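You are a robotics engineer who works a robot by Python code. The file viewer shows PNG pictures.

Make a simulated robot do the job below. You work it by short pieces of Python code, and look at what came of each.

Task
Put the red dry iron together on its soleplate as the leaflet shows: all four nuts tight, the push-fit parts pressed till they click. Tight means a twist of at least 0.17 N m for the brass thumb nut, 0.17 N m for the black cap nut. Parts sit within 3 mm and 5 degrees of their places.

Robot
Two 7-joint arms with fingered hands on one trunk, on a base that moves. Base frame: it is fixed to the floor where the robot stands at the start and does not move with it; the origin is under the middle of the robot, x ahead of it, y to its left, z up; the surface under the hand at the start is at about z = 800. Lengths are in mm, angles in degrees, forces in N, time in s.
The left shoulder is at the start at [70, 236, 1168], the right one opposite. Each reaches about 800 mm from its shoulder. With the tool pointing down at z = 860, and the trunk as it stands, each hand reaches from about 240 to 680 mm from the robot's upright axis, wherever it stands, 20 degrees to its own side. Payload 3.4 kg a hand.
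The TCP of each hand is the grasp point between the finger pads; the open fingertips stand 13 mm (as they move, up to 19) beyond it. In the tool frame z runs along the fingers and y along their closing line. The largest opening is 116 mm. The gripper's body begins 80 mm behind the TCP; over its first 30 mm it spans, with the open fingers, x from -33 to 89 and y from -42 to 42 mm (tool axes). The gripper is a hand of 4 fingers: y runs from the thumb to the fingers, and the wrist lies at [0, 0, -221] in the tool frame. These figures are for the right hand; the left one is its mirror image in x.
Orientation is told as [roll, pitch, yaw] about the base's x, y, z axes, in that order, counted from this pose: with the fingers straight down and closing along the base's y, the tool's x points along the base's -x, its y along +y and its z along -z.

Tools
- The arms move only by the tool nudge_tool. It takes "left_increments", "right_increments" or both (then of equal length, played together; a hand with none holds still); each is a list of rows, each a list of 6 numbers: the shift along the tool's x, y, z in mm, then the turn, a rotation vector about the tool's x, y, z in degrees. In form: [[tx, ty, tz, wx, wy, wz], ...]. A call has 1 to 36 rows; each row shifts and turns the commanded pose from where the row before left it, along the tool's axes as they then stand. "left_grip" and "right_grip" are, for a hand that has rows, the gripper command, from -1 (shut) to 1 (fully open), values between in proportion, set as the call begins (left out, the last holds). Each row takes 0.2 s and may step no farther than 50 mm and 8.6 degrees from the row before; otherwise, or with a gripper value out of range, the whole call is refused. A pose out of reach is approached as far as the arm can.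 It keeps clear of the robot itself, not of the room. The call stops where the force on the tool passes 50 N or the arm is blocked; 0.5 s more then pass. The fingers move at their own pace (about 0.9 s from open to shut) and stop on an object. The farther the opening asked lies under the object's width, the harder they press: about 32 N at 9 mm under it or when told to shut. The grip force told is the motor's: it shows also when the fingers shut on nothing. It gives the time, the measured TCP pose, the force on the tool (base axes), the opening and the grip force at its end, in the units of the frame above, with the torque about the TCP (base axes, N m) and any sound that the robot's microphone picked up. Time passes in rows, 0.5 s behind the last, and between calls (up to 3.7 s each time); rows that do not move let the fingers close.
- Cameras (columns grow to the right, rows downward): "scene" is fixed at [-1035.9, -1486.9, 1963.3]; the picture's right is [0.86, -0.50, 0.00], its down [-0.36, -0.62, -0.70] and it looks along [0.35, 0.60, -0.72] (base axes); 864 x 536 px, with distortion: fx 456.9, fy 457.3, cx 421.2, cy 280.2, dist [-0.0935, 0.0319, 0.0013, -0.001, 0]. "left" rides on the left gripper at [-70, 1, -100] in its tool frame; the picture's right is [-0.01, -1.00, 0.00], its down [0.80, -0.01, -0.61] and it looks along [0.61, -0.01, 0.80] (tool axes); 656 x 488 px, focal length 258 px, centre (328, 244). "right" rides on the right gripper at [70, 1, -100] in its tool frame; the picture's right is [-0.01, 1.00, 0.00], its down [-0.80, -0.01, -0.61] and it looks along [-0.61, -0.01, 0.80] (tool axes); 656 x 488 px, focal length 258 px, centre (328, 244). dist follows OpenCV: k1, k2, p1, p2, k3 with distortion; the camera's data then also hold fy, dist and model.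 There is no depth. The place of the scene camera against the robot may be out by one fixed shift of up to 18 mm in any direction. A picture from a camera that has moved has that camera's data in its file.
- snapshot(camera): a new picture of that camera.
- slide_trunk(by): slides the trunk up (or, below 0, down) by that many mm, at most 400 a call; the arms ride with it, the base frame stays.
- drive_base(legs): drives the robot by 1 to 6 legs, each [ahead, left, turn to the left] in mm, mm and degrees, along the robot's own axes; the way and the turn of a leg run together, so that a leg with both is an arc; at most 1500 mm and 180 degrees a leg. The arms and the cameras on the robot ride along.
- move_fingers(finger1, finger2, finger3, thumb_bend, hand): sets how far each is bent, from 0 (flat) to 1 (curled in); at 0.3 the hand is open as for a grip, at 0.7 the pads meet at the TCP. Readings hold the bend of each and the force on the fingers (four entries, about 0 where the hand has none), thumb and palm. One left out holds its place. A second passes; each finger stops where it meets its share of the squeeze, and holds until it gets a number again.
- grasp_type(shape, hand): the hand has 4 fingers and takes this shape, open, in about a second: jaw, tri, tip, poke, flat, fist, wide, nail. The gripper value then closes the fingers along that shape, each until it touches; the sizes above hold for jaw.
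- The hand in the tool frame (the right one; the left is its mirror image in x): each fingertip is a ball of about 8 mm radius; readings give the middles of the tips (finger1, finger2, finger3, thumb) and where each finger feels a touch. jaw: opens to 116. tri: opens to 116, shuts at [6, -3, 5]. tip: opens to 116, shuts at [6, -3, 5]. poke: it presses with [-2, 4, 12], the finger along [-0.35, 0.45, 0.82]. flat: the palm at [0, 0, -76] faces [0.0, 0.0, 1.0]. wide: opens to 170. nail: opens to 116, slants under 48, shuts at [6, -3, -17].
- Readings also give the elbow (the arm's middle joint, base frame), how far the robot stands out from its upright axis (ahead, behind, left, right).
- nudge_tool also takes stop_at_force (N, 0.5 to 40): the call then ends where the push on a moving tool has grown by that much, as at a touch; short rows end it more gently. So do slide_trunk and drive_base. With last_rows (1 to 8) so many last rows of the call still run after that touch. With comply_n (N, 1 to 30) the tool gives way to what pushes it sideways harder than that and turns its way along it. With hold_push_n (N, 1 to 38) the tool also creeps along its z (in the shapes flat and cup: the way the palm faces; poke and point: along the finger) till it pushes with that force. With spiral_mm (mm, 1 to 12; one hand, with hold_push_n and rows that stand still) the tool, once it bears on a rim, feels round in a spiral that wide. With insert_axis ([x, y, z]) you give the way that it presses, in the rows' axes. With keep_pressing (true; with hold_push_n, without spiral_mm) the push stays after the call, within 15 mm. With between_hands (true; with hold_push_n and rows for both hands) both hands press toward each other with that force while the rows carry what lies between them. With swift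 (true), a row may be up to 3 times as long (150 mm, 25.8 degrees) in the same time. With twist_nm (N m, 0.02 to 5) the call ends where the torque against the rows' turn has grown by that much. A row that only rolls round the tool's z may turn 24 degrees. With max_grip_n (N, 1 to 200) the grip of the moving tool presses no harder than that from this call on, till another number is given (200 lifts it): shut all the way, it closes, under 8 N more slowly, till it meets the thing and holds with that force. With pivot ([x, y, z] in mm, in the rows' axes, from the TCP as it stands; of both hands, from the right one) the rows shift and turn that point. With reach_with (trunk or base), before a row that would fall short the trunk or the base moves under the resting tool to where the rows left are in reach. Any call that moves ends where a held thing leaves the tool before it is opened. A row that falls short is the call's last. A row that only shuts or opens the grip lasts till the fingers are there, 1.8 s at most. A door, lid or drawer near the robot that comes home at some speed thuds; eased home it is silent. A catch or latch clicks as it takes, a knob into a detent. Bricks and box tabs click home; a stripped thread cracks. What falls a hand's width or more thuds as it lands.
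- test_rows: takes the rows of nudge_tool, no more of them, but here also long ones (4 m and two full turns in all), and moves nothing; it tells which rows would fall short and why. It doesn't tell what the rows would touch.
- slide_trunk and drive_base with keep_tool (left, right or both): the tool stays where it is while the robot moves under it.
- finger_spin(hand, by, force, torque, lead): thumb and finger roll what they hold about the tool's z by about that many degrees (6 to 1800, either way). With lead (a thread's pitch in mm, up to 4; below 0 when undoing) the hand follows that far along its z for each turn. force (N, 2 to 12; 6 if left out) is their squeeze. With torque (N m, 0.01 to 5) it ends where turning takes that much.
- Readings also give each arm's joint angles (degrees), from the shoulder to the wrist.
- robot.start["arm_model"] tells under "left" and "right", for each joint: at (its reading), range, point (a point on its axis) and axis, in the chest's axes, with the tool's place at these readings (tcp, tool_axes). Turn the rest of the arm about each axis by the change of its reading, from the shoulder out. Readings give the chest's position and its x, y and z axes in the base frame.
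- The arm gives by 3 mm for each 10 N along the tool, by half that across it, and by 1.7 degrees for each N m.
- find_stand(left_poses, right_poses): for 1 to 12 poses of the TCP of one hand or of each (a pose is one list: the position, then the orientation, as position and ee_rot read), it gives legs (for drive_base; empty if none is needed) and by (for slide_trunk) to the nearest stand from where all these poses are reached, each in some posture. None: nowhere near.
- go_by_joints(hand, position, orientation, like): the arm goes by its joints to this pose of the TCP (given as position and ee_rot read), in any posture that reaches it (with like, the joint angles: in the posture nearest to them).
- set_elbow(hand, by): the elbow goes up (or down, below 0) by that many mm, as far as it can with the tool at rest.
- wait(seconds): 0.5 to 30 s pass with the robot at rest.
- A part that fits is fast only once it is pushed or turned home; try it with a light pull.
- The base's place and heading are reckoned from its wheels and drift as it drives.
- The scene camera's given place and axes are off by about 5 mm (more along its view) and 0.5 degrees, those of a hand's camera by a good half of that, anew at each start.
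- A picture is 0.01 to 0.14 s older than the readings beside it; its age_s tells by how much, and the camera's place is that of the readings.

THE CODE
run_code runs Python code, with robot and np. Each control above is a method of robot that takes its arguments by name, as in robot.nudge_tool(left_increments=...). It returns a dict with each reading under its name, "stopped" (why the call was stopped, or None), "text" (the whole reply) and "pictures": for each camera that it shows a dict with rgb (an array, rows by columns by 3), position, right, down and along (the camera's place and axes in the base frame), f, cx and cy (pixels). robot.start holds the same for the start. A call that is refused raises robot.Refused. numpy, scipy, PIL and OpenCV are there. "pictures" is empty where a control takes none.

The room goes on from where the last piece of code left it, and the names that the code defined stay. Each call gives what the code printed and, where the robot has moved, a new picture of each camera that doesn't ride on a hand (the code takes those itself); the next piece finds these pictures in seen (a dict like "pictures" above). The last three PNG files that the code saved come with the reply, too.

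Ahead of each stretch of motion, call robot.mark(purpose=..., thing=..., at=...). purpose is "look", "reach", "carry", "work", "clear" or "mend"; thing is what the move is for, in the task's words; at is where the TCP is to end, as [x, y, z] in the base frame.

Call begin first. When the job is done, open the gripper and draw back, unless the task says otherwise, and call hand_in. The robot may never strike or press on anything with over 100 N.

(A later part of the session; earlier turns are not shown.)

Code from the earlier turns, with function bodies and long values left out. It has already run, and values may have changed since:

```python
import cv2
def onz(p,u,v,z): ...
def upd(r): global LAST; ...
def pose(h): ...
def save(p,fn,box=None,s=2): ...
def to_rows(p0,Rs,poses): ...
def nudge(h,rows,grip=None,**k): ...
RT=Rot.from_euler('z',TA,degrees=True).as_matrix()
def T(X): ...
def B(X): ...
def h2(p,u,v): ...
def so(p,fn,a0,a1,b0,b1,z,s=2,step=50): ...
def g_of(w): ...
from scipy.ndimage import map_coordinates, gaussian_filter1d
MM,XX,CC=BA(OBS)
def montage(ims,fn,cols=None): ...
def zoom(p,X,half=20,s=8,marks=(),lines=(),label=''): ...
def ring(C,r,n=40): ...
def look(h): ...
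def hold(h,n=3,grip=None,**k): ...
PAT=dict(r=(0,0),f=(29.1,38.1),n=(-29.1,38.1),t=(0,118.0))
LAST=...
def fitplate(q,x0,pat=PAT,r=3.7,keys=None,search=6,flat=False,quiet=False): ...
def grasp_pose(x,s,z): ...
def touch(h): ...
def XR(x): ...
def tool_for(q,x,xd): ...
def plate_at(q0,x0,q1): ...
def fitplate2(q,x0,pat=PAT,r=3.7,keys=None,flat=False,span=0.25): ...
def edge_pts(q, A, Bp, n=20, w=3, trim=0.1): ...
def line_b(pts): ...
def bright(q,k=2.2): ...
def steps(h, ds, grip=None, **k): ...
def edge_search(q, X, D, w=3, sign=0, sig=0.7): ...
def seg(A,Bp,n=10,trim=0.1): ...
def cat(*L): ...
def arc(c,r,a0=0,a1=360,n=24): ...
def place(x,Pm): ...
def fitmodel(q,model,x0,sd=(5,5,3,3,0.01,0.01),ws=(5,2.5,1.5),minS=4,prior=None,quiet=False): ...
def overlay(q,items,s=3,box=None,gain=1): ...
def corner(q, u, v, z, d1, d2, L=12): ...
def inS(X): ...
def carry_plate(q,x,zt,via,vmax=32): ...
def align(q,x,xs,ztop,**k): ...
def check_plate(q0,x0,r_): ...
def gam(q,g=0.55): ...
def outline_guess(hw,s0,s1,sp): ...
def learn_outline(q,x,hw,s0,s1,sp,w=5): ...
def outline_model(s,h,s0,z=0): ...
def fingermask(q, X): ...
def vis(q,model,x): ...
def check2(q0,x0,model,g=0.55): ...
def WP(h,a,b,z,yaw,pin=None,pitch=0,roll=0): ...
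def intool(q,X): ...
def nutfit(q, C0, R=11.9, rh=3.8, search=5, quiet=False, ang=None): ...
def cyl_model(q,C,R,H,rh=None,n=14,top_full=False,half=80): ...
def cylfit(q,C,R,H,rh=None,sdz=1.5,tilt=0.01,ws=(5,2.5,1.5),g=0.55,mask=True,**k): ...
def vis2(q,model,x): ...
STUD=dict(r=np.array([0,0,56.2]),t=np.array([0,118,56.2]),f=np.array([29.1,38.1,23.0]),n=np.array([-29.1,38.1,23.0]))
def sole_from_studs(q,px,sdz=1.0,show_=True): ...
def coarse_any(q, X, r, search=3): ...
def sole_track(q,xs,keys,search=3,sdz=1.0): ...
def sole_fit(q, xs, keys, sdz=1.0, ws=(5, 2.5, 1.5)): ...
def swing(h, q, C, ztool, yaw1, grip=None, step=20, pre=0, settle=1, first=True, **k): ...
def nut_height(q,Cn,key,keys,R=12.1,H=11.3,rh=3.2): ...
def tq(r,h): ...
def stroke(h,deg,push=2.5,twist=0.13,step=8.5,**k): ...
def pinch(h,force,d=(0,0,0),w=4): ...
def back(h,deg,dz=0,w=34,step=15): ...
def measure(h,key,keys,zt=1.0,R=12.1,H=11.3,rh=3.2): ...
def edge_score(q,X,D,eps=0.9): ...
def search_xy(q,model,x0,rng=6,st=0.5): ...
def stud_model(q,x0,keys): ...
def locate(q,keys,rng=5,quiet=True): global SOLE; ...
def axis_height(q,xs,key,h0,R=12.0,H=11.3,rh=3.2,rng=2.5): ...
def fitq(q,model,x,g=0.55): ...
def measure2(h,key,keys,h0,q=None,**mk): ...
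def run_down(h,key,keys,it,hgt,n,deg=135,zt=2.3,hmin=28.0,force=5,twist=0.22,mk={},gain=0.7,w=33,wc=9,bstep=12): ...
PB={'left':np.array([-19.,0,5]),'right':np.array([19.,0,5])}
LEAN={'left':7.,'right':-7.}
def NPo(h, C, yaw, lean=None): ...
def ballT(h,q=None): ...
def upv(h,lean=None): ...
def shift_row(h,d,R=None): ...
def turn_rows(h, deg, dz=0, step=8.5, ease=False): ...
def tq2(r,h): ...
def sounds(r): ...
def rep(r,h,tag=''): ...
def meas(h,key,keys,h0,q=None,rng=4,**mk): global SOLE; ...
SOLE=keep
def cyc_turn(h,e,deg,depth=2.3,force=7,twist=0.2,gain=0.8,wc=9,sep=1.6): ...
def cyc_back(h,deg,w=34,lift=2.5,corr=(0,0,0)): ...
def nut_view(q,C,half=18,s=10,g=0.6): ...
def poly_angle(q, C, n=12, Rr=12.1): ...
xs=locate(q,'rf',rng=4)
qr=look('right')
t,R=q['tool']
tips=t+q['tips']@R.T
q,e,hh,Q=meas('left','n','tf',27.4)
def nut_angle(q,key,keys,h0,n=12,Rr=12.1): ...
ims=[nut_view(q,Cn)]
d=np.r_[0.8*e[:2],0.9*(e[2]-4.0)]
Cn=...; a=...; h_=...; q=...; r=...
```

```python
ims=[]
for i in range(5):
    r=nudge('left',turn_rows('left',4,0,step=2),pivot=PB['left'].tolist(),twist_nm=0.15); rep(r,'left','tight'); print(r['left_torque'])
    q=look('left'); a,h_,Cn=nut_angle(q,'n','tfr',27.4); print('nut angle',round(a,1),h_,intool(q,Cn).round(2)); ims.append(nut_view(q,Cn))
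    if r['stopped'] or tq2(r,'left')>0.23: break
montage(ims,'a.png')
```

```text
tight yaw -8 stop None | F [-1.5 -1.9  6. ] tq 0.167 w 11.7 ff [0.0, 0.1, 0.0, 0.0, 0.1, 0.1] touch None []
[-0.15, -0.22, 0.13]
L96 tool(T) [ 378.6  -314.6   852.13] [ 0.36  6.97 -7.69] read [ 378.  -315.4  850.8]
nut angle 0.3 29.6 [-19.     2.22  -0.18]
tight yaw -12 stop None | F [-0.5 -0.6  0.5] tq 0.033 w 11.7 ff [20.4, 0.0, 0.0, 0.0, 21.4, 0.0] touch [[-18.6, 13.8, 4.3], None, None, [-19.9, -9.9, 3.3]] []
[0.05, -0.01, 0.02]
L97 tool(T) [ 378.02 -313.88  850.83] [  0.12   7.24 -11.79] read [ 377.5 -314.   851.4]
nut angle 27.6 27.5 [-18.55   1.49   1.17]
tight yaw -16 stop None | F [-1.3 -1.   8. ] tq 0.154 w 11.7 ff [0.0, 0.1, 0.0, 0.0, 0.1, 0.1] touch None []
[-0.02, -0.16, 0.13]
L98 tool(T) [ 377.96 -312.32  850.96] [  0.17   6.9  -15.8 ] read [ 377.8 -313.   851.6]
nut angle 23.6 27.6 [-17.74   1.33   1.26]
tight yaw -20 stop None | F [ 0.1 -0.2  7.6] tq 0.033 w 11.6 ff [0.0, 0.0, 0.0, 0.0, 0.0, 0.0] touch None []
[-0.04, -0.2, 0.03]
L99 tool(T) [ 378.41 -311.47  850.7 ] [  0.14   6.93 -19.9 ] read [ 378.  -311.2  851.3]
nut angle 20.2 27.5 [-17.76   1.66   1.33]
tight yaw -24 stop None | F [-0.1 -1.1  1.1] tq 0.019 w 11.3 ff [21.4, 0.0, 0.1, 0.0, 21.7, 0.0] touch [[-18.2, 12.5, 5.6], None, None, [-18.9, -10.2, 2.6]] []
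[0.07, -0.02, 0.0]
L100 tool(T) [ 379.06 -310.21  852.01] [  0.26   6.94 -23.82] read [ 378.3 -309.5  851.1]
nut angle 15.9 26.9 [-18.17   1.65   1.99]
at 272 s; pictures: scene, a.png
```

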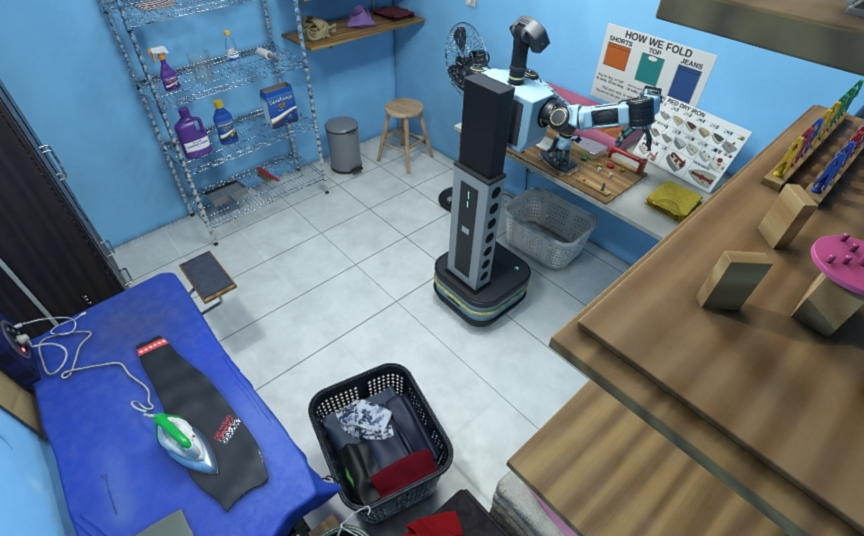

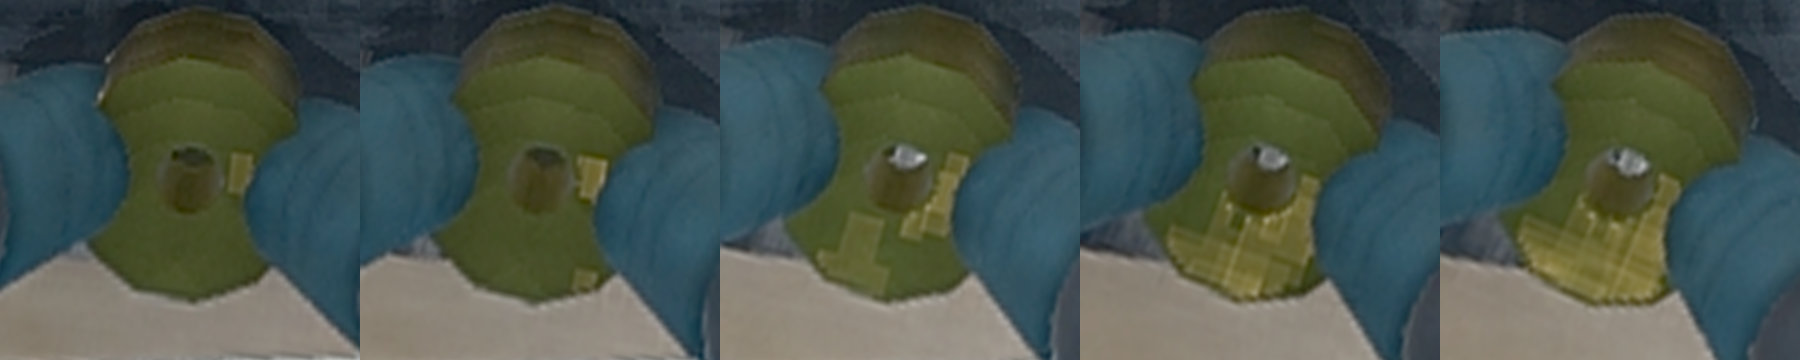

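```python
def ring_h(q,xs,xy,Rr,h0,az0,half,rng=2.5,n=25):
    C=place(xs,[xy[0],xy[1],0]); d=T(C-q['position']); az=np.degrees(np.arctan2(d[1],d[0]))
    M=arc([0,0,0],Rr,az+az0-half,az+az0+half,n); x0=np.r_[T(C)+[0,0,h0],0,0,0]; X=place(x0,M[0]); hs=np.arange(-rng,rng+.01,0.05)
    sc=edge_score(gam(q),X[None]+np.c_[0*hs,0*hs,hs][:,None],(M[1]@RT.T)[None],0.6); sc=gaussian_filter1d(sc,3,mode='nearest'); return round(h0+hs[sc.argmax()],2)
keep=SOLE.copy()
for n in ['L83','L84','L86','L93','L100']:
    qq=CC[n]; xs=locate(qq,'rft',rng=4)
    print(n,xs[:4].round(1),'top far',ring_h(qq,xs,STUD['n'],11.9,27.5,0,50),'top near',ring_h(qq,xs,STUD['n'],11.9,27.5,180,50),'bottom',ring_h(qq,xs,STUD['n'],11.9,15.5,180,50,3))
qq=CC['L93']; xs=locate(qq,'rft',rng=4)
pk=lambda y,a,b,z: place(xs,[[-a,y-b,z],[a,y-b,z],[a,y+b,z],[-a,y+b,z],[-a,y-b,z]])
ims=[]
for z in (14.5,15.5):
    ims.append(np.hstack([zoom(gam(qq,0.5),place(xs,STUD[k]*[1,1,0]+[0,0,z]),half=22,s=10,lines=[ring(place(xs,STUD[k]*[1,1,0]+[0,0,z]),4)],label=str(z)) for k in 'rtf']))
ims.append(np.hstack([zoom(gam(qq,0.5),place(xs,STUD[k]*[1,1,0]+[0,0,15]),half=22,s=10) for k in 'rtf']))
montage(ims,'a.png',1); print(PAT if 'PAT' in globals() else '')
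```

```text
L83 [ 427.  -353.8  821.2    0.9] top far 28.6 top near 28.85 bottom 16.35
L84 [ 426.8 -355.   820.5    1.2] top far 28.2 top near 28.95 bottom 16.6
L86 [ 426.1 -355.8  820.2    1. ] top far 28.45 top near 27.35 bottom 16.1
L93 [ 426.9 -355.2  820.1    1.1] top far 28.5 top near 27.3 bottom 16.3
L100 [ 425.2 -353.9  820.9    0.1] top far 28.05 top near 26.95 bottom 15.5
{'r': (0, 0), 'f': (29.1, 38.1), 'n': (-29.1, 38.1), 't': (0, 118.0)}
at 272 s; pictures: a.png
```

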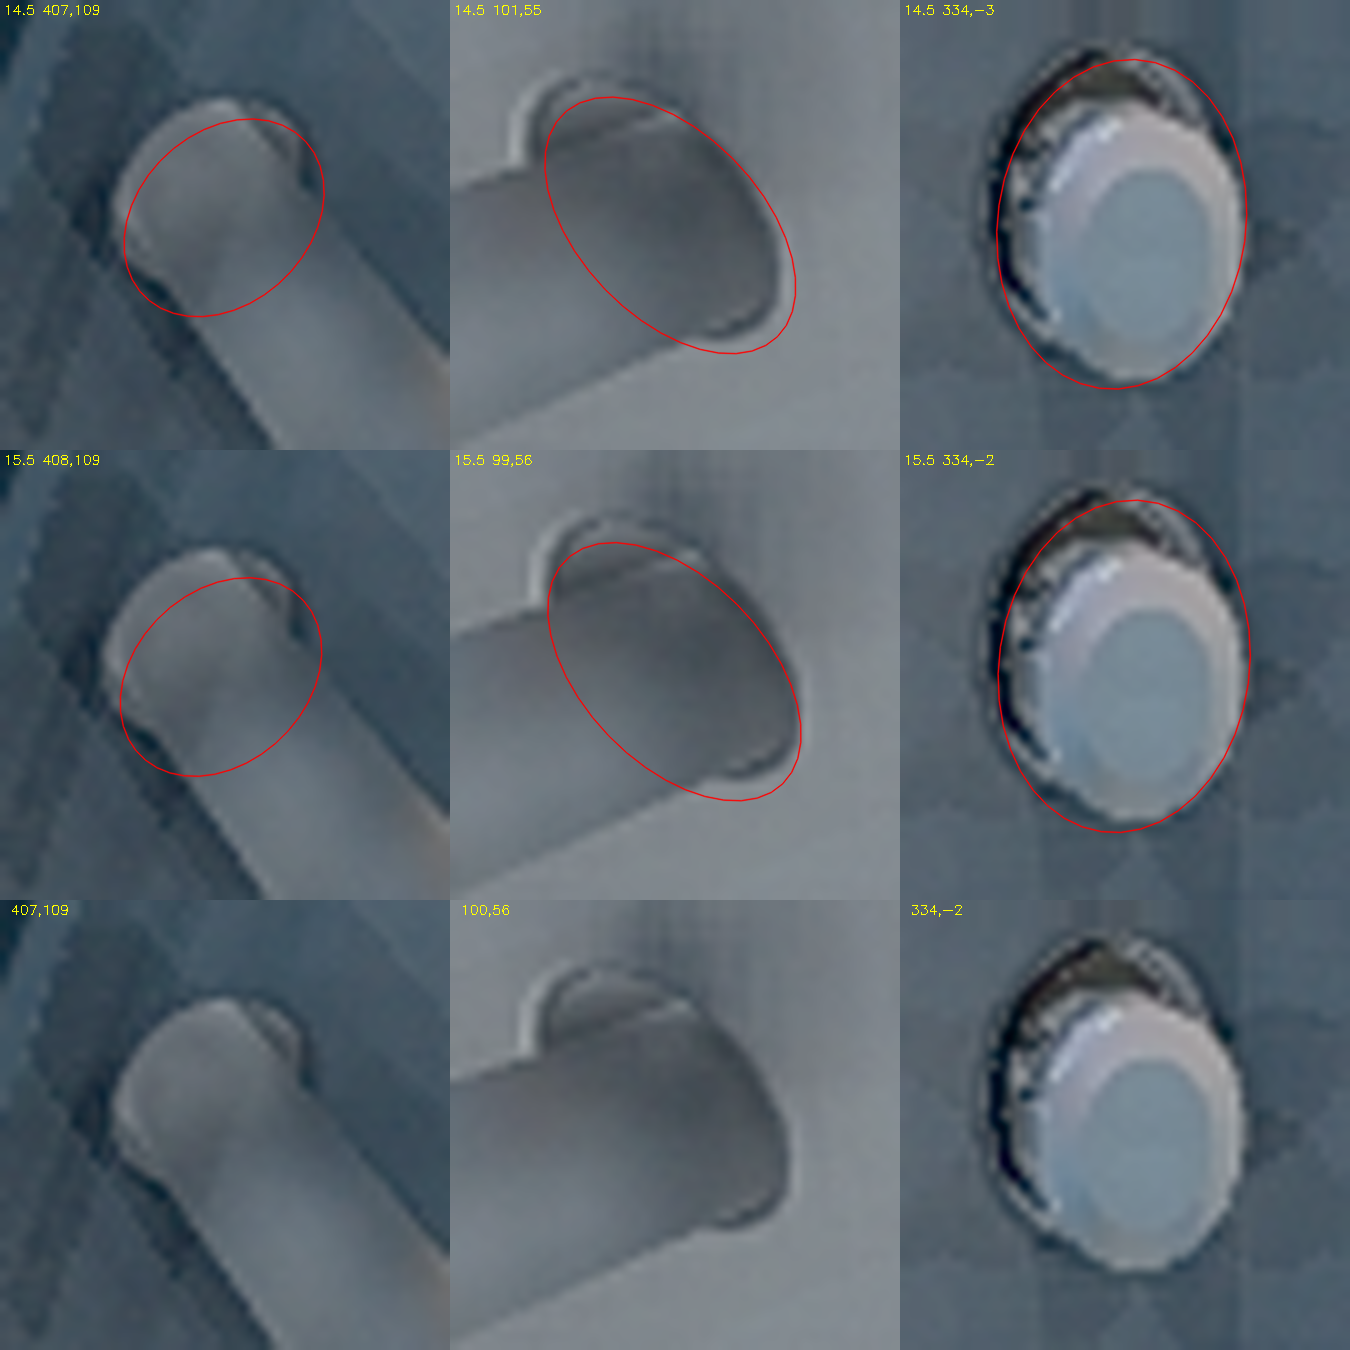

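```python
robot.mark(purpose='work',thing='brass thumb nut',at=NPo('left',[396.3,-318,845.3],-105)[0].round(1).tolist())
u=upv('left'); rows=turn_rows('left',81,-0.2)
for k in (0,1): rows[k][:3]=(np.array(rows[k][:3])+u*0.7+[0.4,0.6,0]).tolist()
r=nudge('left',[[0.]*6]+rows+[[0.]*6]*2,g_of(14),max_grip_n=5,pivot=PB['left'].tolist()); rep(r,'left','turn ')
q,e,hh,Q=meas('left','n','rf',27.0)
def full_cycle(h,key,k0,k1,hh,deg=115,force=5,hb=25.0,dmax=2.3,wc=14,mk={}):
    r=cyc_back(h,deg)
    q,e,h2_,Q=meas(h,key,k0,hh,**mk)
    if Q<0.65 or np.hypot(*e[:2])>3.5 or r['stopped']: return q,e,hh,'lost'
    hh=0.6*hh+0.4*h2_; depth=min(dmax,hh-deg/360-hb)
    d=np.r_[0.8*e[:2],0.9*(e[2]+(hh-h2_)-depth)]
    if np.linalg.norm(d)>1.8: nudge(h,[shift_row(h,d)]); rows=[[0.]*6]*2
    else: rows=[shift_row(h,d),[0.]*6]
    r=nudge(h,rows,g_of(wc),max_grip_n=force); rep(r,h,'pinch')
    r=nudge(h,turn_rows(h,deg,-deg/360),pivot=PB[h].tolist()); rep(r,h,'turn ')
    q,e,h2_,Q=meas(h,key,k1,hh-deg/360,**mk)
    return q,e,hh-deg/360,('stiff' if tq2(r,h)>0.085 else 'more')
q,e,hh,st=full_cycle('left','n','tf','rf',27.1); print(st,hh)
save(gam(q,0.6),'a.png',s=2)
```

```text
turn  yaw -105 stop None | F [ 0.1  2.5 -0.3] tq 0.060 w 14.4 ff [3.0, 0.0, 0.0, 0.0, 2.0, 0.1] touch [[-19.7, 13.3, 5.3], None, None, [-20.4, -10.6, 5.2]] []
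L101 sole [ 424.3 -354.5  821.6    0.6] q 1.00 height 27.85 nut-balls [-0.05 -1.8   3.93]
back  yaw 10 stop None | F [ 0.5  0.  -0.8] tq 0.001 w 33.4 ff [0.0, 0.0, 0.0, 0.1, 0.0, 0.1] touch None []
L102 sole [ 426.1 -355.2  820.6    0.6] q 0.93 height 27.50 nut-balls [ 0.63 -0.37  3.27]
pinch yaw 10 stop None | F [-0.3  0.1 -0.1] tq -0.002 w 19.0 ff [3.5, 0.1, 0.0, 0.0, 4.2, 0.0] touch [[-18.6, 12.5, 4.2], None, None, [-18.6, -12.2, 3.5]] []
turn  yaw -105 stop None | F [ 1.  -0.2 -0.2] tq 0.002 w 13.8 ff [1.4, 0.1, 0.0, 0.0, 0.8, 0.0] touch [[-17.0, 14.3, 4.6], None, None, [-18.8, -11.4, 5.6]] []
L103 sole [ 425.2 -354.1  821.7    0.7] q 0.95 height 27.54 nut-balls [0.85 0.36 3.24]
more 26.940555555555555
at 285 s; pictures: scene, a.png
```

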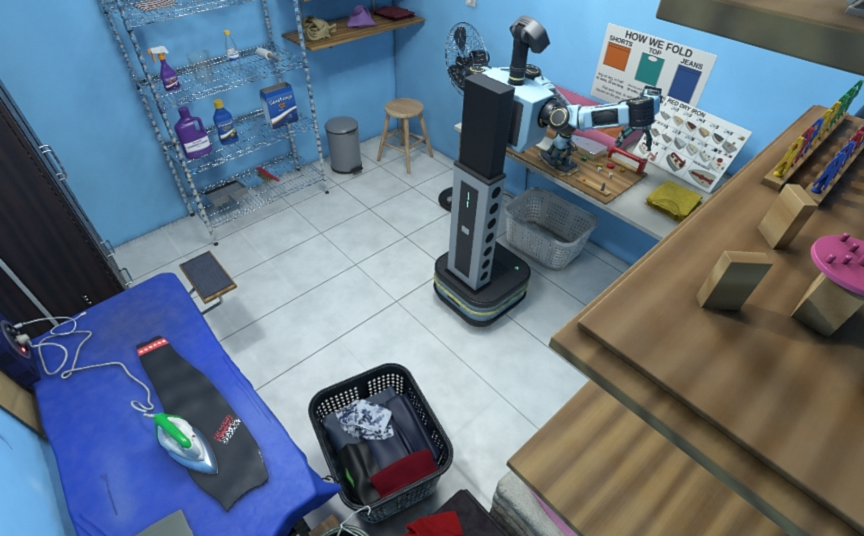

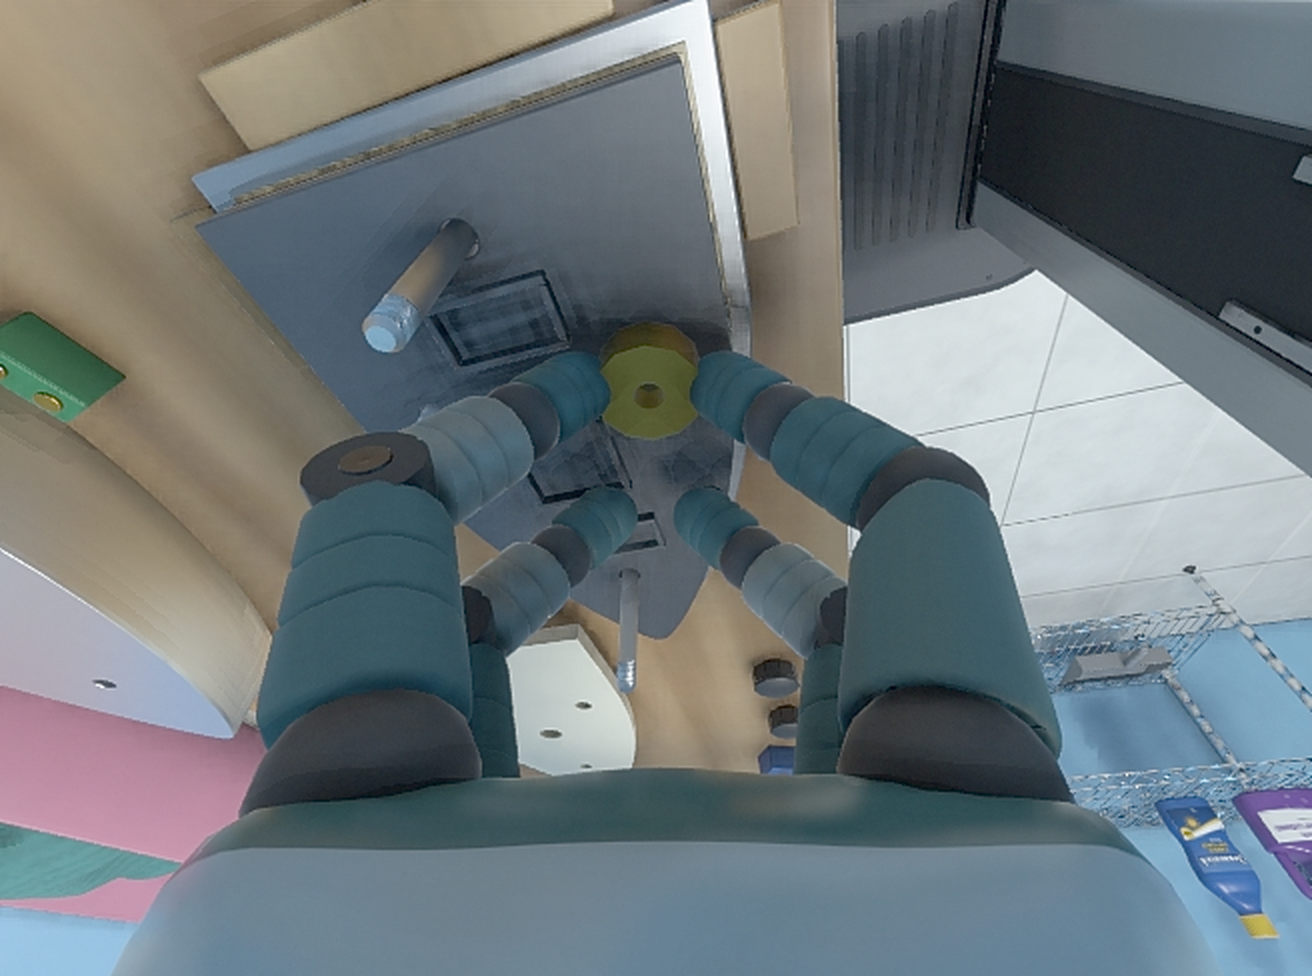

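```python
def cycle2(h,key,k0,hh,back_deg,deg=105,force=6.5,hb=25.0,dmax=2.3,wc=6,mk={},ang=True):
    r=cyc_back(h,back_deg)
    q,e,h2_,Q=meas(h,key,k0,hh,**mk)
    if Q<0.65 or np.hypot(*e[:2])>3.5 or r['stopped']: return q,e,hh,'lost'
    if ang: print('   nut angle %.1f'%nut_angle(q,key,k0,hh)[0])
    hh=0.6*hh+0.4*h2_; depth=min(dmax,hh-deg/360-hb)
    d=np.r_[0.8*e[:2],0.9*(e[2]+(hh-h2_)-depth)]
    if np.linalg.norm(d)>1.8: nudge(h,[shift_row(h,d)]); rows=[[0.]*6]*2
    else: rows=[shift_row(h,d),[0.]*6]
    r=nudge(h,rows,g_of(wc),max_grip_n=force); rep(r,h,'pinch')
    r=nudge(h,turn_rows(h,deg,-deg/360),pivot=PB[h].tolist()); rep(r,h,'turn '); print('   tips',r[h+'_fingertips'][0],r[h+'_fingertips'][3])
    return q,e,hh-deg/360,('stiff' if tq2(r,h)>0.085 else 'more')
q,e,hh,st=cycle2('left','n','tf',27.1,115); print(st,hh)
if st=='more': q,e,hh,st=cycle2('left','n','tf',hh,105); print(st,hh)
q,e,h_,Q=meas('left','n','rf',hh)
save(gam(q,0.6),'a.png',s=2)
```

```text
back  yaw 10 stop None | F [ 0.3  0.  -0.5] tq -0.010 w 32.9 ff [0.0, 0.0, 0.0, 0.1, 0.0, 0.0] touch None []
L104 sole [ 424.9 -353.5  822.3    0.7] q 0.68 height 25.00 nut-balls [-0.87  0.55  2.04]
   nut angle 19.3
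pinch yaw 10 stop None | F [ 0.3 -0.5  0.8] tq -0.041 w 17.1 ff [6.2, 0.0, 0.0, 0.0, 7.3, 0.0] touch [[-19.3, 11.2, 5.0], None, None, [-18.8, -11.9, 5.1]] []
turn  yaw -95 stop None | F [1.9 4.4 0.8] tq 0.043 w 13.6 ff [7.5, 0.0, 0.1, 0.1, 4.7, 0.0] touch [[-18.7, 12.1, 4.1], None, None, [-19.0, -11.1, 3.7]] []
   tips [-19.0, 15.0, 3.8] [-18.7, -14.0, 4.0]
more 25.968333333333334
back  yaw 10 stop None | F [0.4 0.3 0.6] tq -0.005 w 35.5 ff [0.0, 0.0, 0.0, 0.0, 0.0, 0.0] touch None []
L105 sole [ 426.1 -355.3  821.1    0.8] q 0.75 height 26.62 nut-balls [ 0.64 -1.51 -1.71]
   nut angle 18.5
pinch yaw 10 stop None | F [-0.8 -1.5  0.2] tq 0.024 w 19.4 ff [4.8, 0.1, 0.0, 0.1, 5.5, 0.1] touch [[-18.6, 11.6, 4.7], None, None, [-18.1, -10.8, 3.6]] []
turn  yaw -95 stop None | F [1.2 8.4 1.5] tq 0.031 w 14.4 ff [7.6, 0.1, 0.1, 0.0, 5.4, 0.0] touch [[-20.2, 11.7, 3.0], None, None, [-19.4, -11.2, 2.7]] []
   tips [-19.0, 13.5, 3.3] [-18.7, -13.8, 2.8]
more 25.93666666666666
L106 sole [ 424.3 -354.3  820.5    0.7] q 0.86 height 26.94 nut-balls [-0.84 -2.81  3.24]
at 302 s; pictures: scene, a.png
```

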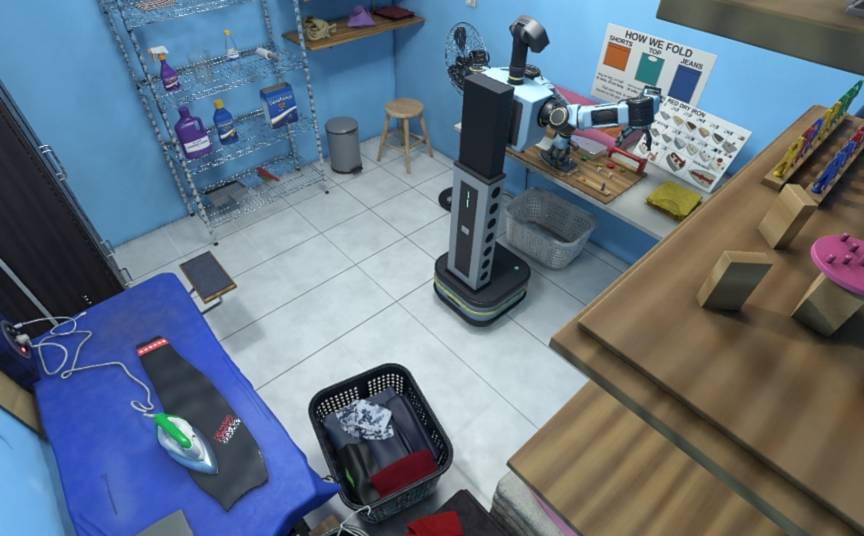

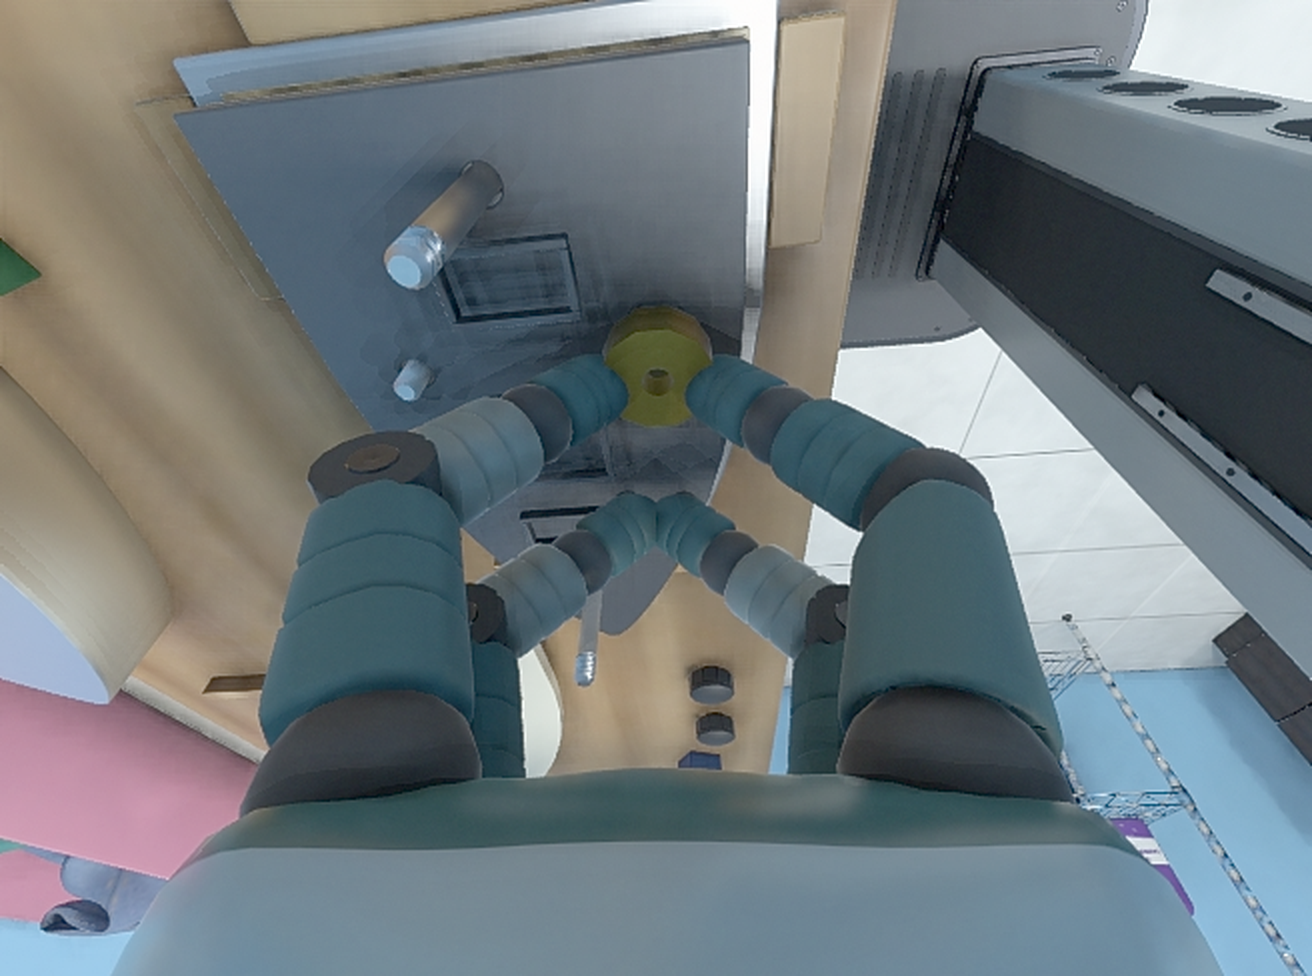

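```python
SOLE=np.array([425.8,-354.8,820.4,0.85,0,0.])
def locate(q,keys,rng=5,quiet=True):
    M=vis2(q,stud_model(q,SOLE,keys),SOLE); G=gam(q); best=None
    for dz in (-1.2,0,1.2):
        x0=SOLE+[0,0,dz,0,0,0]; x=search_xy(G,M,x0,rng,0.4)
        x=fitmodel(G,M,x,sd=(3,3,1.0,0.3,.01,.01),ws=(2.5,1.5,1.5),prior=np.r_[x[:2],SOLE[2:]],minS=1.5,quiet=True)
        sc=edge_score(G,place(x,M[0]),M[1]@XR(x)[1].T,0.7).mean()
        if best is None or sc>best[0]: best=(sc,x)
    return best[1]
for n in ['L84','L85','L86','L93','L101','L102','L103','L104','L105','L106']:
    qq=CC[n]; xs=locate(qq,'rft',rng=4); Q=fitq(qq,vis2(qq,stud_model(qq,xs,'rft'),xs),xs)
    h_=axis_height(qq,xs,'n',27.3,rng=1.8); Cn=T(place(xs,STUD['n']*[1,1,0]+[0,0,h_]))
    print(n,xs[:4].round(1),'Q %.2f h %.2f'%(Q,h_),'far',ring_h(qq,xs,STUD['n'],11.9,27.5,0,50,1.8),'near',ring_h(qq,xs,STUD['n'],11.9,27.5,180,50,1.8),'bore',ring_h(qq,xs,STUD['n'],3.2,27.5,0,170,1.8),'bottom',ring_h(qq,xs,STUD['n'],11.9,15.5,180,50,1.8),(Cn-ballT('left',qq)).round(1))
```

```text
L84 [ 426.2 -355.9  819.3    1.1] Q 0.89 h 28.30 far 28.7 near 27.55 bore 28.2 bottom 16.3 [-1.2 -1.1 -4.7]
L85 [ 424.9 -354.9  821.     0.4] Q 0.80 h 27.00 far 27.1 near 26.65 bore 27.05 bottom 16.5 [-0.4  0.1  1.2]
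L86 [ 426.2 -355.8  820.2    1. ] Q 0.92 h 27.90 far 28.45 near 27.4 bore 28.3 bottom 16.1 [-0.5 -0.1  0.3]
L93 [ 426.9 -355.2  820.1    1.1] Q 0.86 h 27.85 far 28.5 near 27.3 bore 28.3 bottom 16.35 [-0.1  0.6  2.4]
L101 [ 425.2 -354.   820.2    0.8] Q 0.93 h 27.85 far 28.55 near 27.4 bore 27.9 bottom 16.85 [ 0.8 -1.4  2.6]
L102 [ 426.2 -355.2  820.5    0.7] Q 0.86 h 27.70 far 28.25 near 27.15 bore 27.95 bottom 15.75 [ 0.7 -0.4  3.4]
L103 [ 426.2 -353.6  820.3    0.3] Q 0.91 h 27.60 far 28.45 near 27.1 bore 27.8 bottom 16.25 [2.1 1.1 1.9]
L104 [ 424.9 -353.6  819.4    0.7] Q 0.79 h 27.85 far 28.35 near 27.25 bore 28.25 bottom 16.1 [-0.9  0.4  2. ]
L105 [ 426.6 -354.8  820.5    1.1] Q 0.88 h 27.80 far 28.4 near 27.15 bore 28.2 bottom 16.05 [ 0.9 -1.2 -1.1]
L106 [ 424.7 -354.   819.7    0.8] Q 0.91 h 27.40 far 27.4 near 26.75 bore 27.6 bottom 16.15 [-0.5 -2.6  2.9]
at 302 s; pictures: none, as the robot has not moved
```

```python
ims=[]
for n in ['L81','L84','L86','L93','L102','L104','L105','L83']:
    qq=CC[n]; keep=SOLE.copy()
    if n=='L81': SOLE=np.array([405.5,-345.5,820.2,0,0,0.])
    xs=locate(qq,'rft',rng=4); SOLE=keep
    Cn=place(xs,STUD['n']*[1,1,0]+[0,0,27.85]); a,c=poly_angle(qq,Cn)
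    im=nut_view(qq,Cn,half=20,s=10,g=0.5); cv2.putText(im,'%s %.1f'%(n,a-xs[3]),(4,16),0,0.6,(255,255,0),1); cv2.drawMarker(im,(200,200),(255,0,0),cv2.MARKER_CROSS,9,1); ims.append(im)
montage(ims,'a.png',4)
```

```text
at 302 s; pictures: a.png
```

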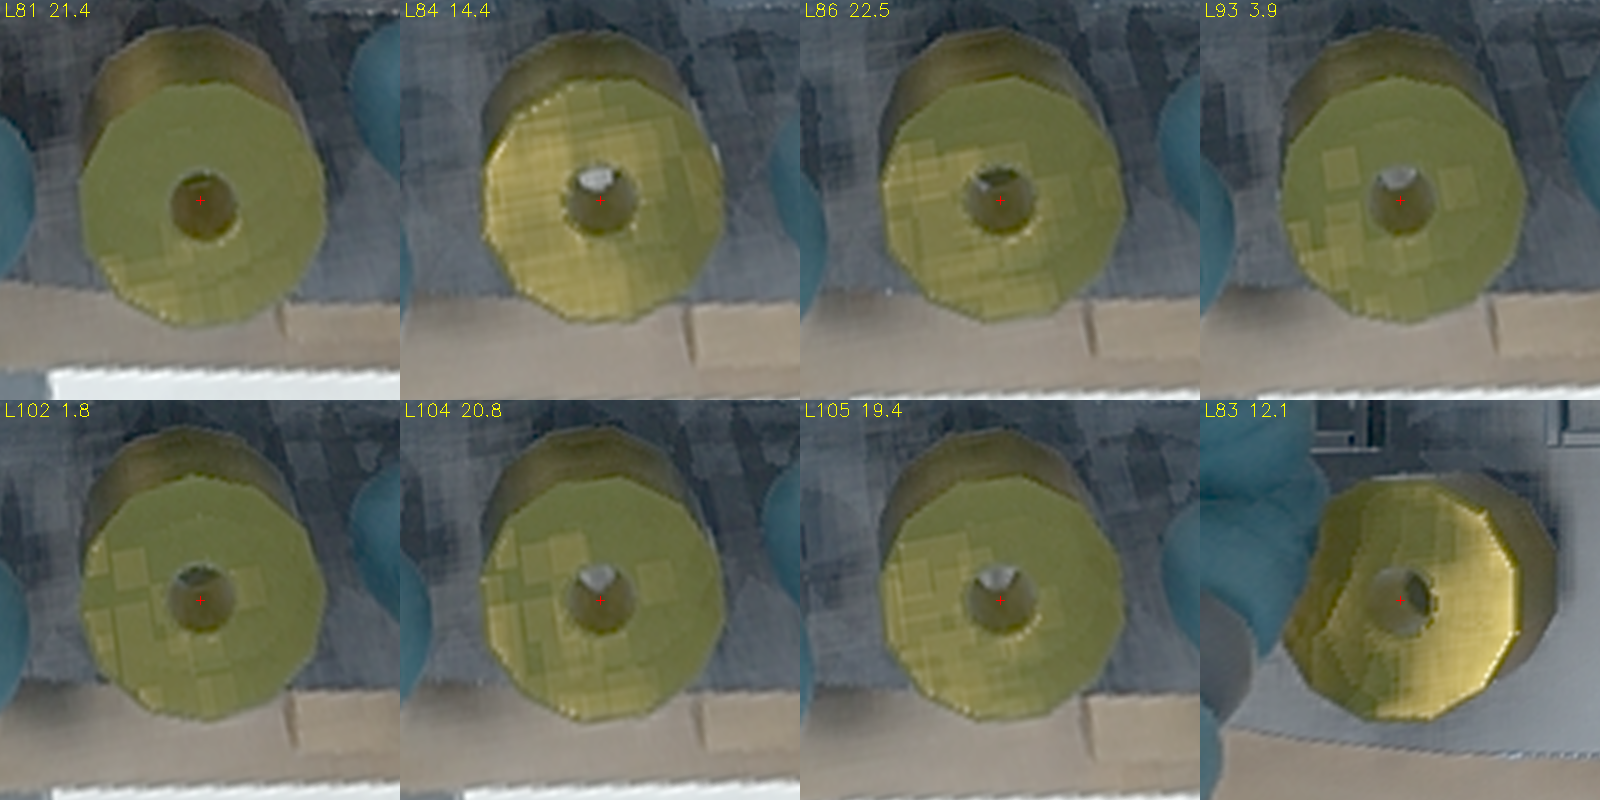

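```python
def nut_angle(q,key,keys,h0,n=12,Rr=12.1):
    xs=locate(q,keys,rng=4); Cn=place(xs,STUD[key]*[1,1,0]+[0,0,h0]); a,c=poly_angle(q,Cn,n,Rr); return float(a-xs[3]),round(axis_height(q,xs,key,h0,rng=1.5),2),Cn
ims=[]
r=nudge('left',[shift_row('left',[-0.5,-2.6,0]),[0.]*6,[0.]*6],g_of(4),max_grip_n=12); rep(r,'left','centre')
q=look('left'); a,h_,Cn=nut_angle(q,'n','tfr',27.8); print('nut angle',round(a,1),h_,intool(q,Cn).round(2),q['tips'][[0,3]].tolist()); ims.append(nut_view(q,Cn))
for i in range(3):
    r=nudge('left',turn_rows('left',5,0,step=2.5),pivot=PB['left'].tolist()); rep(r,'left','tight'); print(r['left_torque'])
    q=look('left'); a,h_,Cn=nut_angle(q,'n','tfr',27.8); print('nut angle',round(a,1),h_,intool(q,Cn).round(2),q['tips'][[0,3]].tolist()); ims.append(nut_view(q,Cn))
    if r['stopped'] or tq2(r,'left')>0.23: break
montage(ims,'a.png')
```

```text
centre yaw -95 stop None | F [ 0.6 11.5  1.4] tq 0.119 w 12.4 ff [13.1, 0.0, 0.1, 0.1, 10.5, 0.0] touch [[-18.9, 11.5, 3.7], None, None, [-19.3, -10.9, 3.6]] []
L107 tool(T) [ 397.14 -296.99  853.61] [  0.22   7.37 -95.11] read [ 398.6 -297.7  852.4]
nut angle 14.9 27.4 [-20.76  -0.     1.87] [[-18.6, 14.0, 4.3], [-19.0, -12.8, 3.5]]
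tight yaw -100 stop None | F [ 3.3 11.2  0.5] tq 0.196 w 12.4 ff [15.5, 0.0, 0.1, 0.0, 9.5, 0.0] touch [[-20.3, 11.6, 4.1], None, None, [-18.7, -11.4, 2.7]] []
[0.01, -0.03, 0.22]
L108 tool(T) [ 398.77 -295.58  853.46] [ -0.14   7.33 -99.79] read [ 399.7 -296.5  852.8]
nut angle 15.1 27.4 [-21.02   0.07   2.21] [[-18.6, 14.0, 4.3], [-19.0, -12.8, 3.5]]
tight yaw -105 stop None | F [1.3 5.8 0. ] tq 0.005 w 12.3 ff [10.1, 0.0, 0.1, 0.1, 11.2, 0.1] touch [[-18.1, 11.6, 5.0], None, None, [-19.1, -12.1, 4.9]] []
[0.06, 0.0, 0.0]
L109 tool(T) [ 398.95 -299.81  852.05] [  -0.2     7.33 -105.17] read [ 400.6 -299.7  852.3]
nut angle 12.8 27.5 [-18.23  -0.08   2.37] [[-18.6, 14.0, 4.3], [-17.6, -14.2, 4.1]]
tight yaw -110 stop None | F [ 1.7  6.3 -0.3] tq 0.040 w 12.3 ff [9.8, 0.0, 0.0, 0.1, 11.2, 0.0] touch [[-19.3, 10.6, 4.9], None, None, [-19.0, -12.0, 4.3]] []
[0.07, 0.02, 0.03]
L110 tool(T) [ 402.38 -300.23  852.65] [  -0.      7.19 -110.15] read [ 402.1 -300.7  852.2]
nut angle 15.3 27.0 [-18.19  -0.89   0.79] [[-18.6, 14.0, 4.3], [-19.1, -14.1, 4.5]]
at 306 s; pictures: scene, a.png
```

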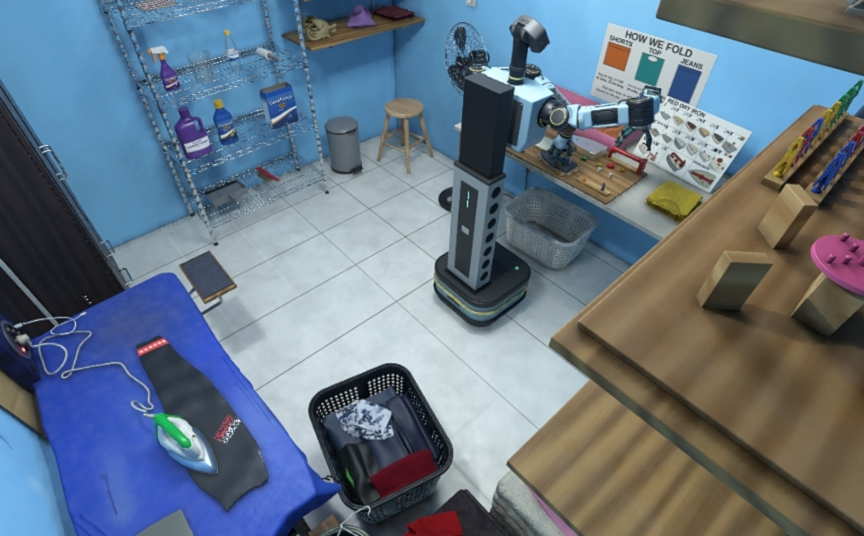

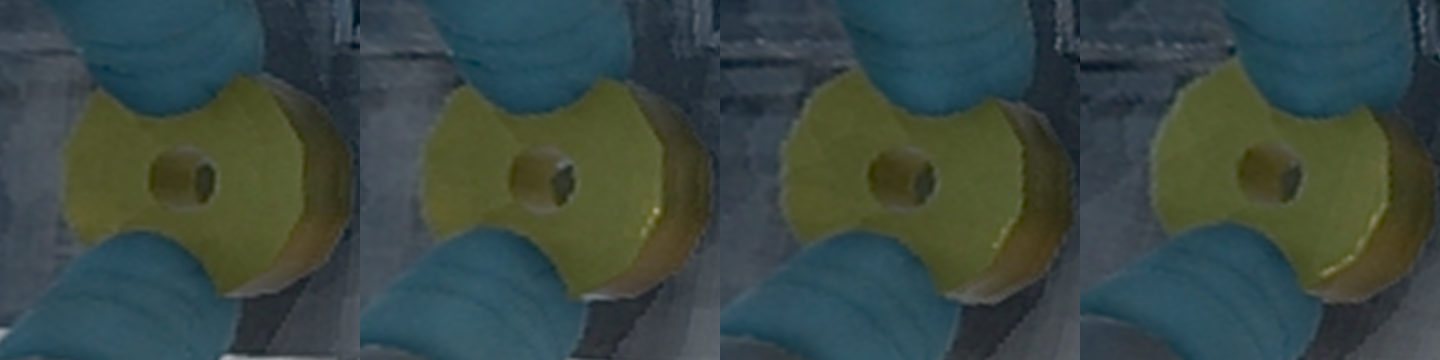

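```python
qr=look('right')
P={}
for n,(u,v,z) in dict(nut2=(631,398,824),dial=(715,438,828),sp1=(764,280,832),sp2=(845,353,832),yel=(814,429,822),lamp=(1097,102,828)).items():
    P[n]=T(onz(qr,*h2(qr,u,v)[1:],z)); print(n,P[n].round(1))
so(gam(qr,0.7),'a.png',480,740,-620,-300,824,s=4,step=20)
q=CC['L89']; 
for n,(u,v,z) in dict(th=(157,690,826),cap1=(238,660,822)).items(): print(n,T(onz(q,*h2(q,u,v)[1:],z)).round(1))
print(LAST['right_joint angles'])
```

```text
R111 tool(T) [ 559.54 -555.7   992.97] [ 0.18 -0.32 39.95] read [ 559.  -556.8  991.5]
nut2 [ 623.8 -522.1  824. ]
dial [ 611.2 -467.8  828. ]
sp1 [ 528.9 -513.3  832. ]
sp2 [ 527.5 -452.8  832. ]
yel [ 570.9 -422.7  822. ]
lamp [ 393.6 -457.5  828. ]
th [395.7   5.4 826. ]
cap1 [383.  -51.9 822. ]
[-30.3, 115.9, 26.5, 104.0, 110.5, -78.4, -105.4]
at 306 s; pictures: a.png
```

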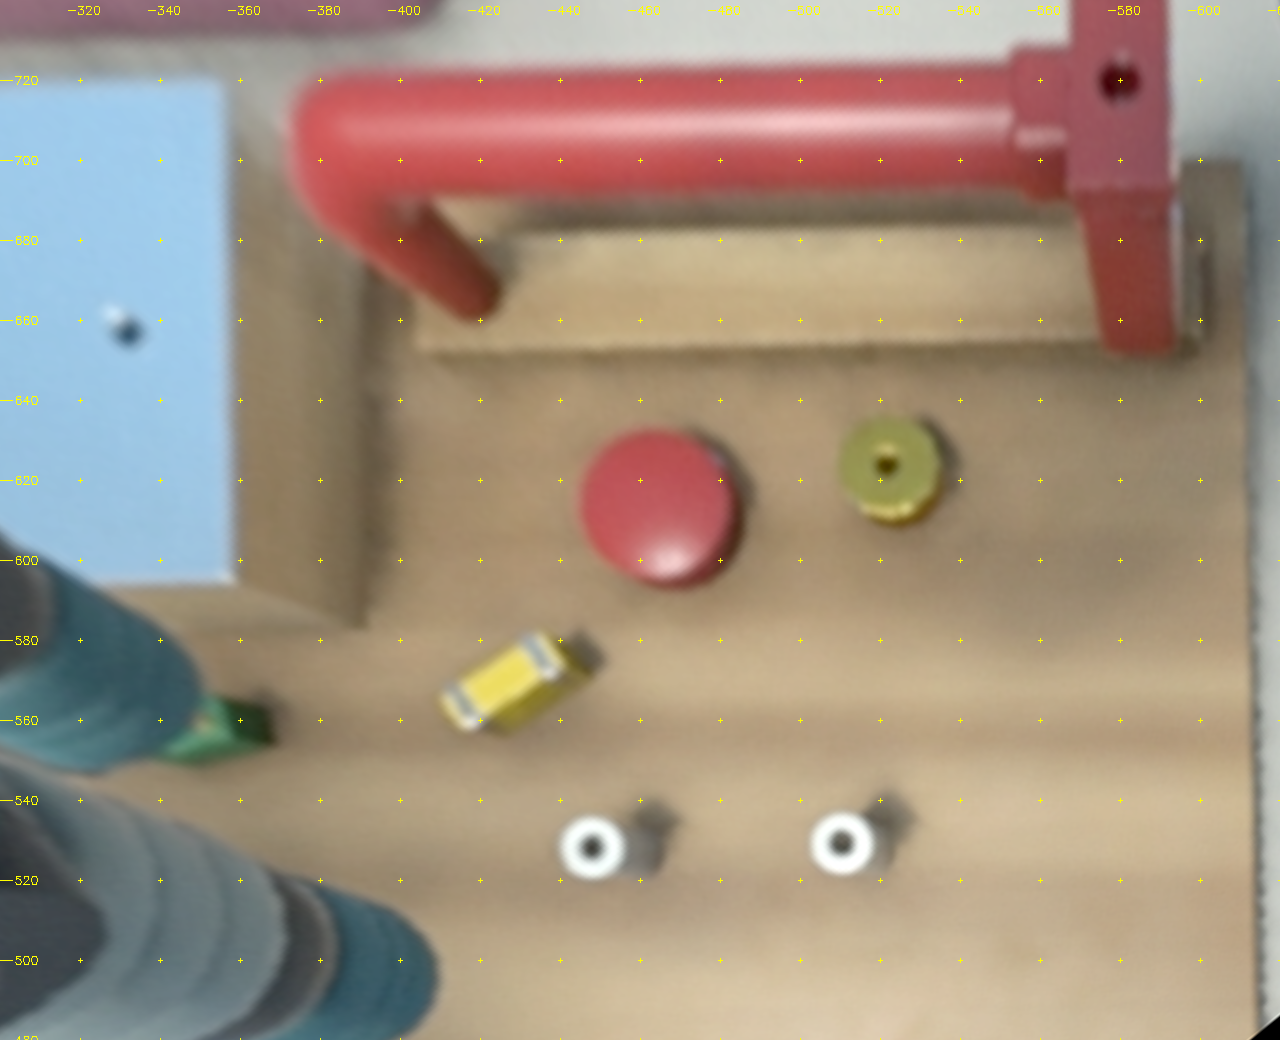

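```python
print(robot.start['arm_model']['right'] if False else [ (j.get('range')) for j in robot.start['arm_model']['right']['joints']] if 'joints' in robot.start['arm_model']['right'] else robot.start['arm_model']['right'])
F_=T(place(SOLE,STUD['f']*[1,1,0])); print(F_)
def test_long(h,wps):
    p,R=pose(h); rows=to_rows(p,R,wps); r=robot.test_rows(**{h+'_increments':rows}); print(r['text'][:1200]); return r
test_long('right',[WP('right',600,-530,930,110),WP('right',624,-522,880,172),WP('right',624,-522,825,172),WP('right',610,-520,910,172),NPo('right',[F_[0],F_[1],900],110),NPo('right',[F_[0],F_[1],846],110),NPo('right',[F_[0],F_[1],846],50),NPo('right',[F_[0],F_[1],846],-12)])
```

```text
{'at': [-16.11, 110.56, 19.29, 113.87, 108.88, -83.94, -60.81], 'range': [[-66.0, 170.0], [-23.0, 147.0], [-147.0, 147.0], [2.0, 144.0], [-164.0, 164.0], [-115.0, 115.0], [-172.0, 172.0]], 'point': [[67.1, -167.6, 0.5], [67.1, -234.5, 0.6], [75.0, -311.3, 28.4], [121.9, -487.1, 94.3], [220.3, -463.2, 93.7], [399.6, -363.2, 72.5], [399.8, -363.3, 17.5]], 'axis': [[0.0, -1.0, 0.0014], [-0.9614, 0.0004, 0.275], [0.0966, -0.9359, 0.3389], [-0.0746, 0.3327, 0.9401], [0.8686, 0.4848, -0.1027], [0.4877, -0.873, 0.0035], [0.0042, -0.0017, -1.0]], 'slides': [False, False, False, False, False, False, False], 'tcp': [400.5, -363.6, -148.9], 'tool_axes': [[-1.0, 0.0001, -0.0042], [0.0001, 1.0, -0.0017], [0.0042, -0.0017, -1.0]]}
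[ 454.33159366 -316.27250121  820.4       ]
right hand would fall short: row 2, 3, 4, 5, 6, 7, 8 (row 2: joint 1, 7 at its end (1 is at the shoulder); short by 48.0 mm and 56.0 degrees; the last pose is in reach with the trunk moved by -200.0 mm; with reach_with the robot looks for a place from which the rows are in reach)
right fingertips at the last pose, as now bent (base frame): [[504.0, -169.0, 846.0], [542.0, -170.0, 851.0], [537.0, -302.0, 851.0], [499.0, -301.0, 846.0]]
at 306 s; pictures: scene
```

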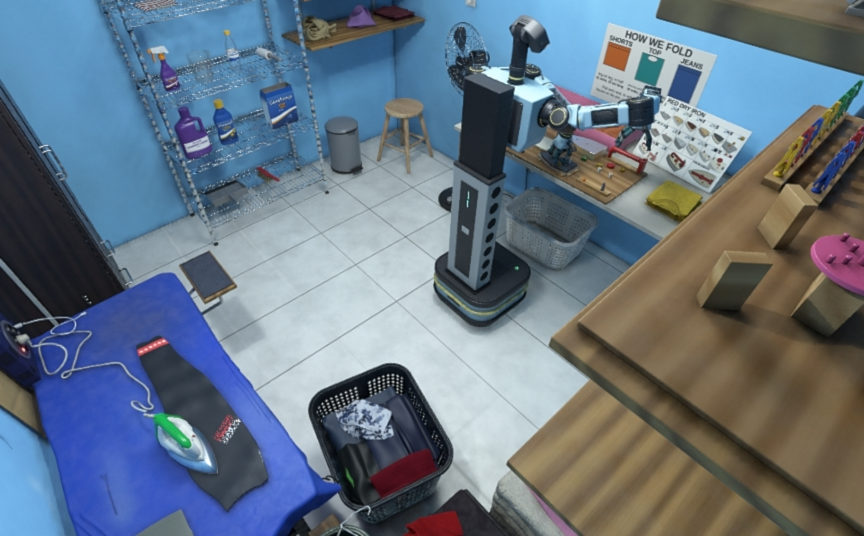

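```python
PB['right']=np.array([-19.,0,5]); LEAN['right']=7.
f=lambda z,y: NPo('right',[F_[0],F_[1],z],y)
test_long('right',[NPo('right',[620,-522,880],0),NPo('right',[624,-522,822],0),NPo('right',[610,-520,910],0),f(900,-74),f(846,-74),f(846,-130),f(846,-160),f(846,-175),f(846,-189)])
test_long('left',[NPo('left',[397,-317,900],-110),NPo('left',[400,-20,925],-45),NPo('left',[396,6,825],-45)])
```

```text
right hand would fall short: row 4, 5, 6, 7, 8, 9 (row 4: the arm would meet the other arm; short by 21.0 mm and 6.0 degrees; the last pose is in reach with the trunk moved by -250.0 mm; with reach_with the robot looks for a place from which the rows are in reach)
right fingertips at the last pose, as now bent (base frame): [[540.0, -300.0, 851.0], [503.0, -301.0, 846.0], [501.0, -169.0, 846.0], [538.0, -168.0, 851.0]]
every row is in reach
left fingertips at the last pose, as now bent (base frame): [[397.0, 82.0, 825.0], [361.0, 96.0, 833.0], [356.0, 89.0, 833.0], [381.0, 59.0, 825.0]]
at 306 s; pictures: scene
```

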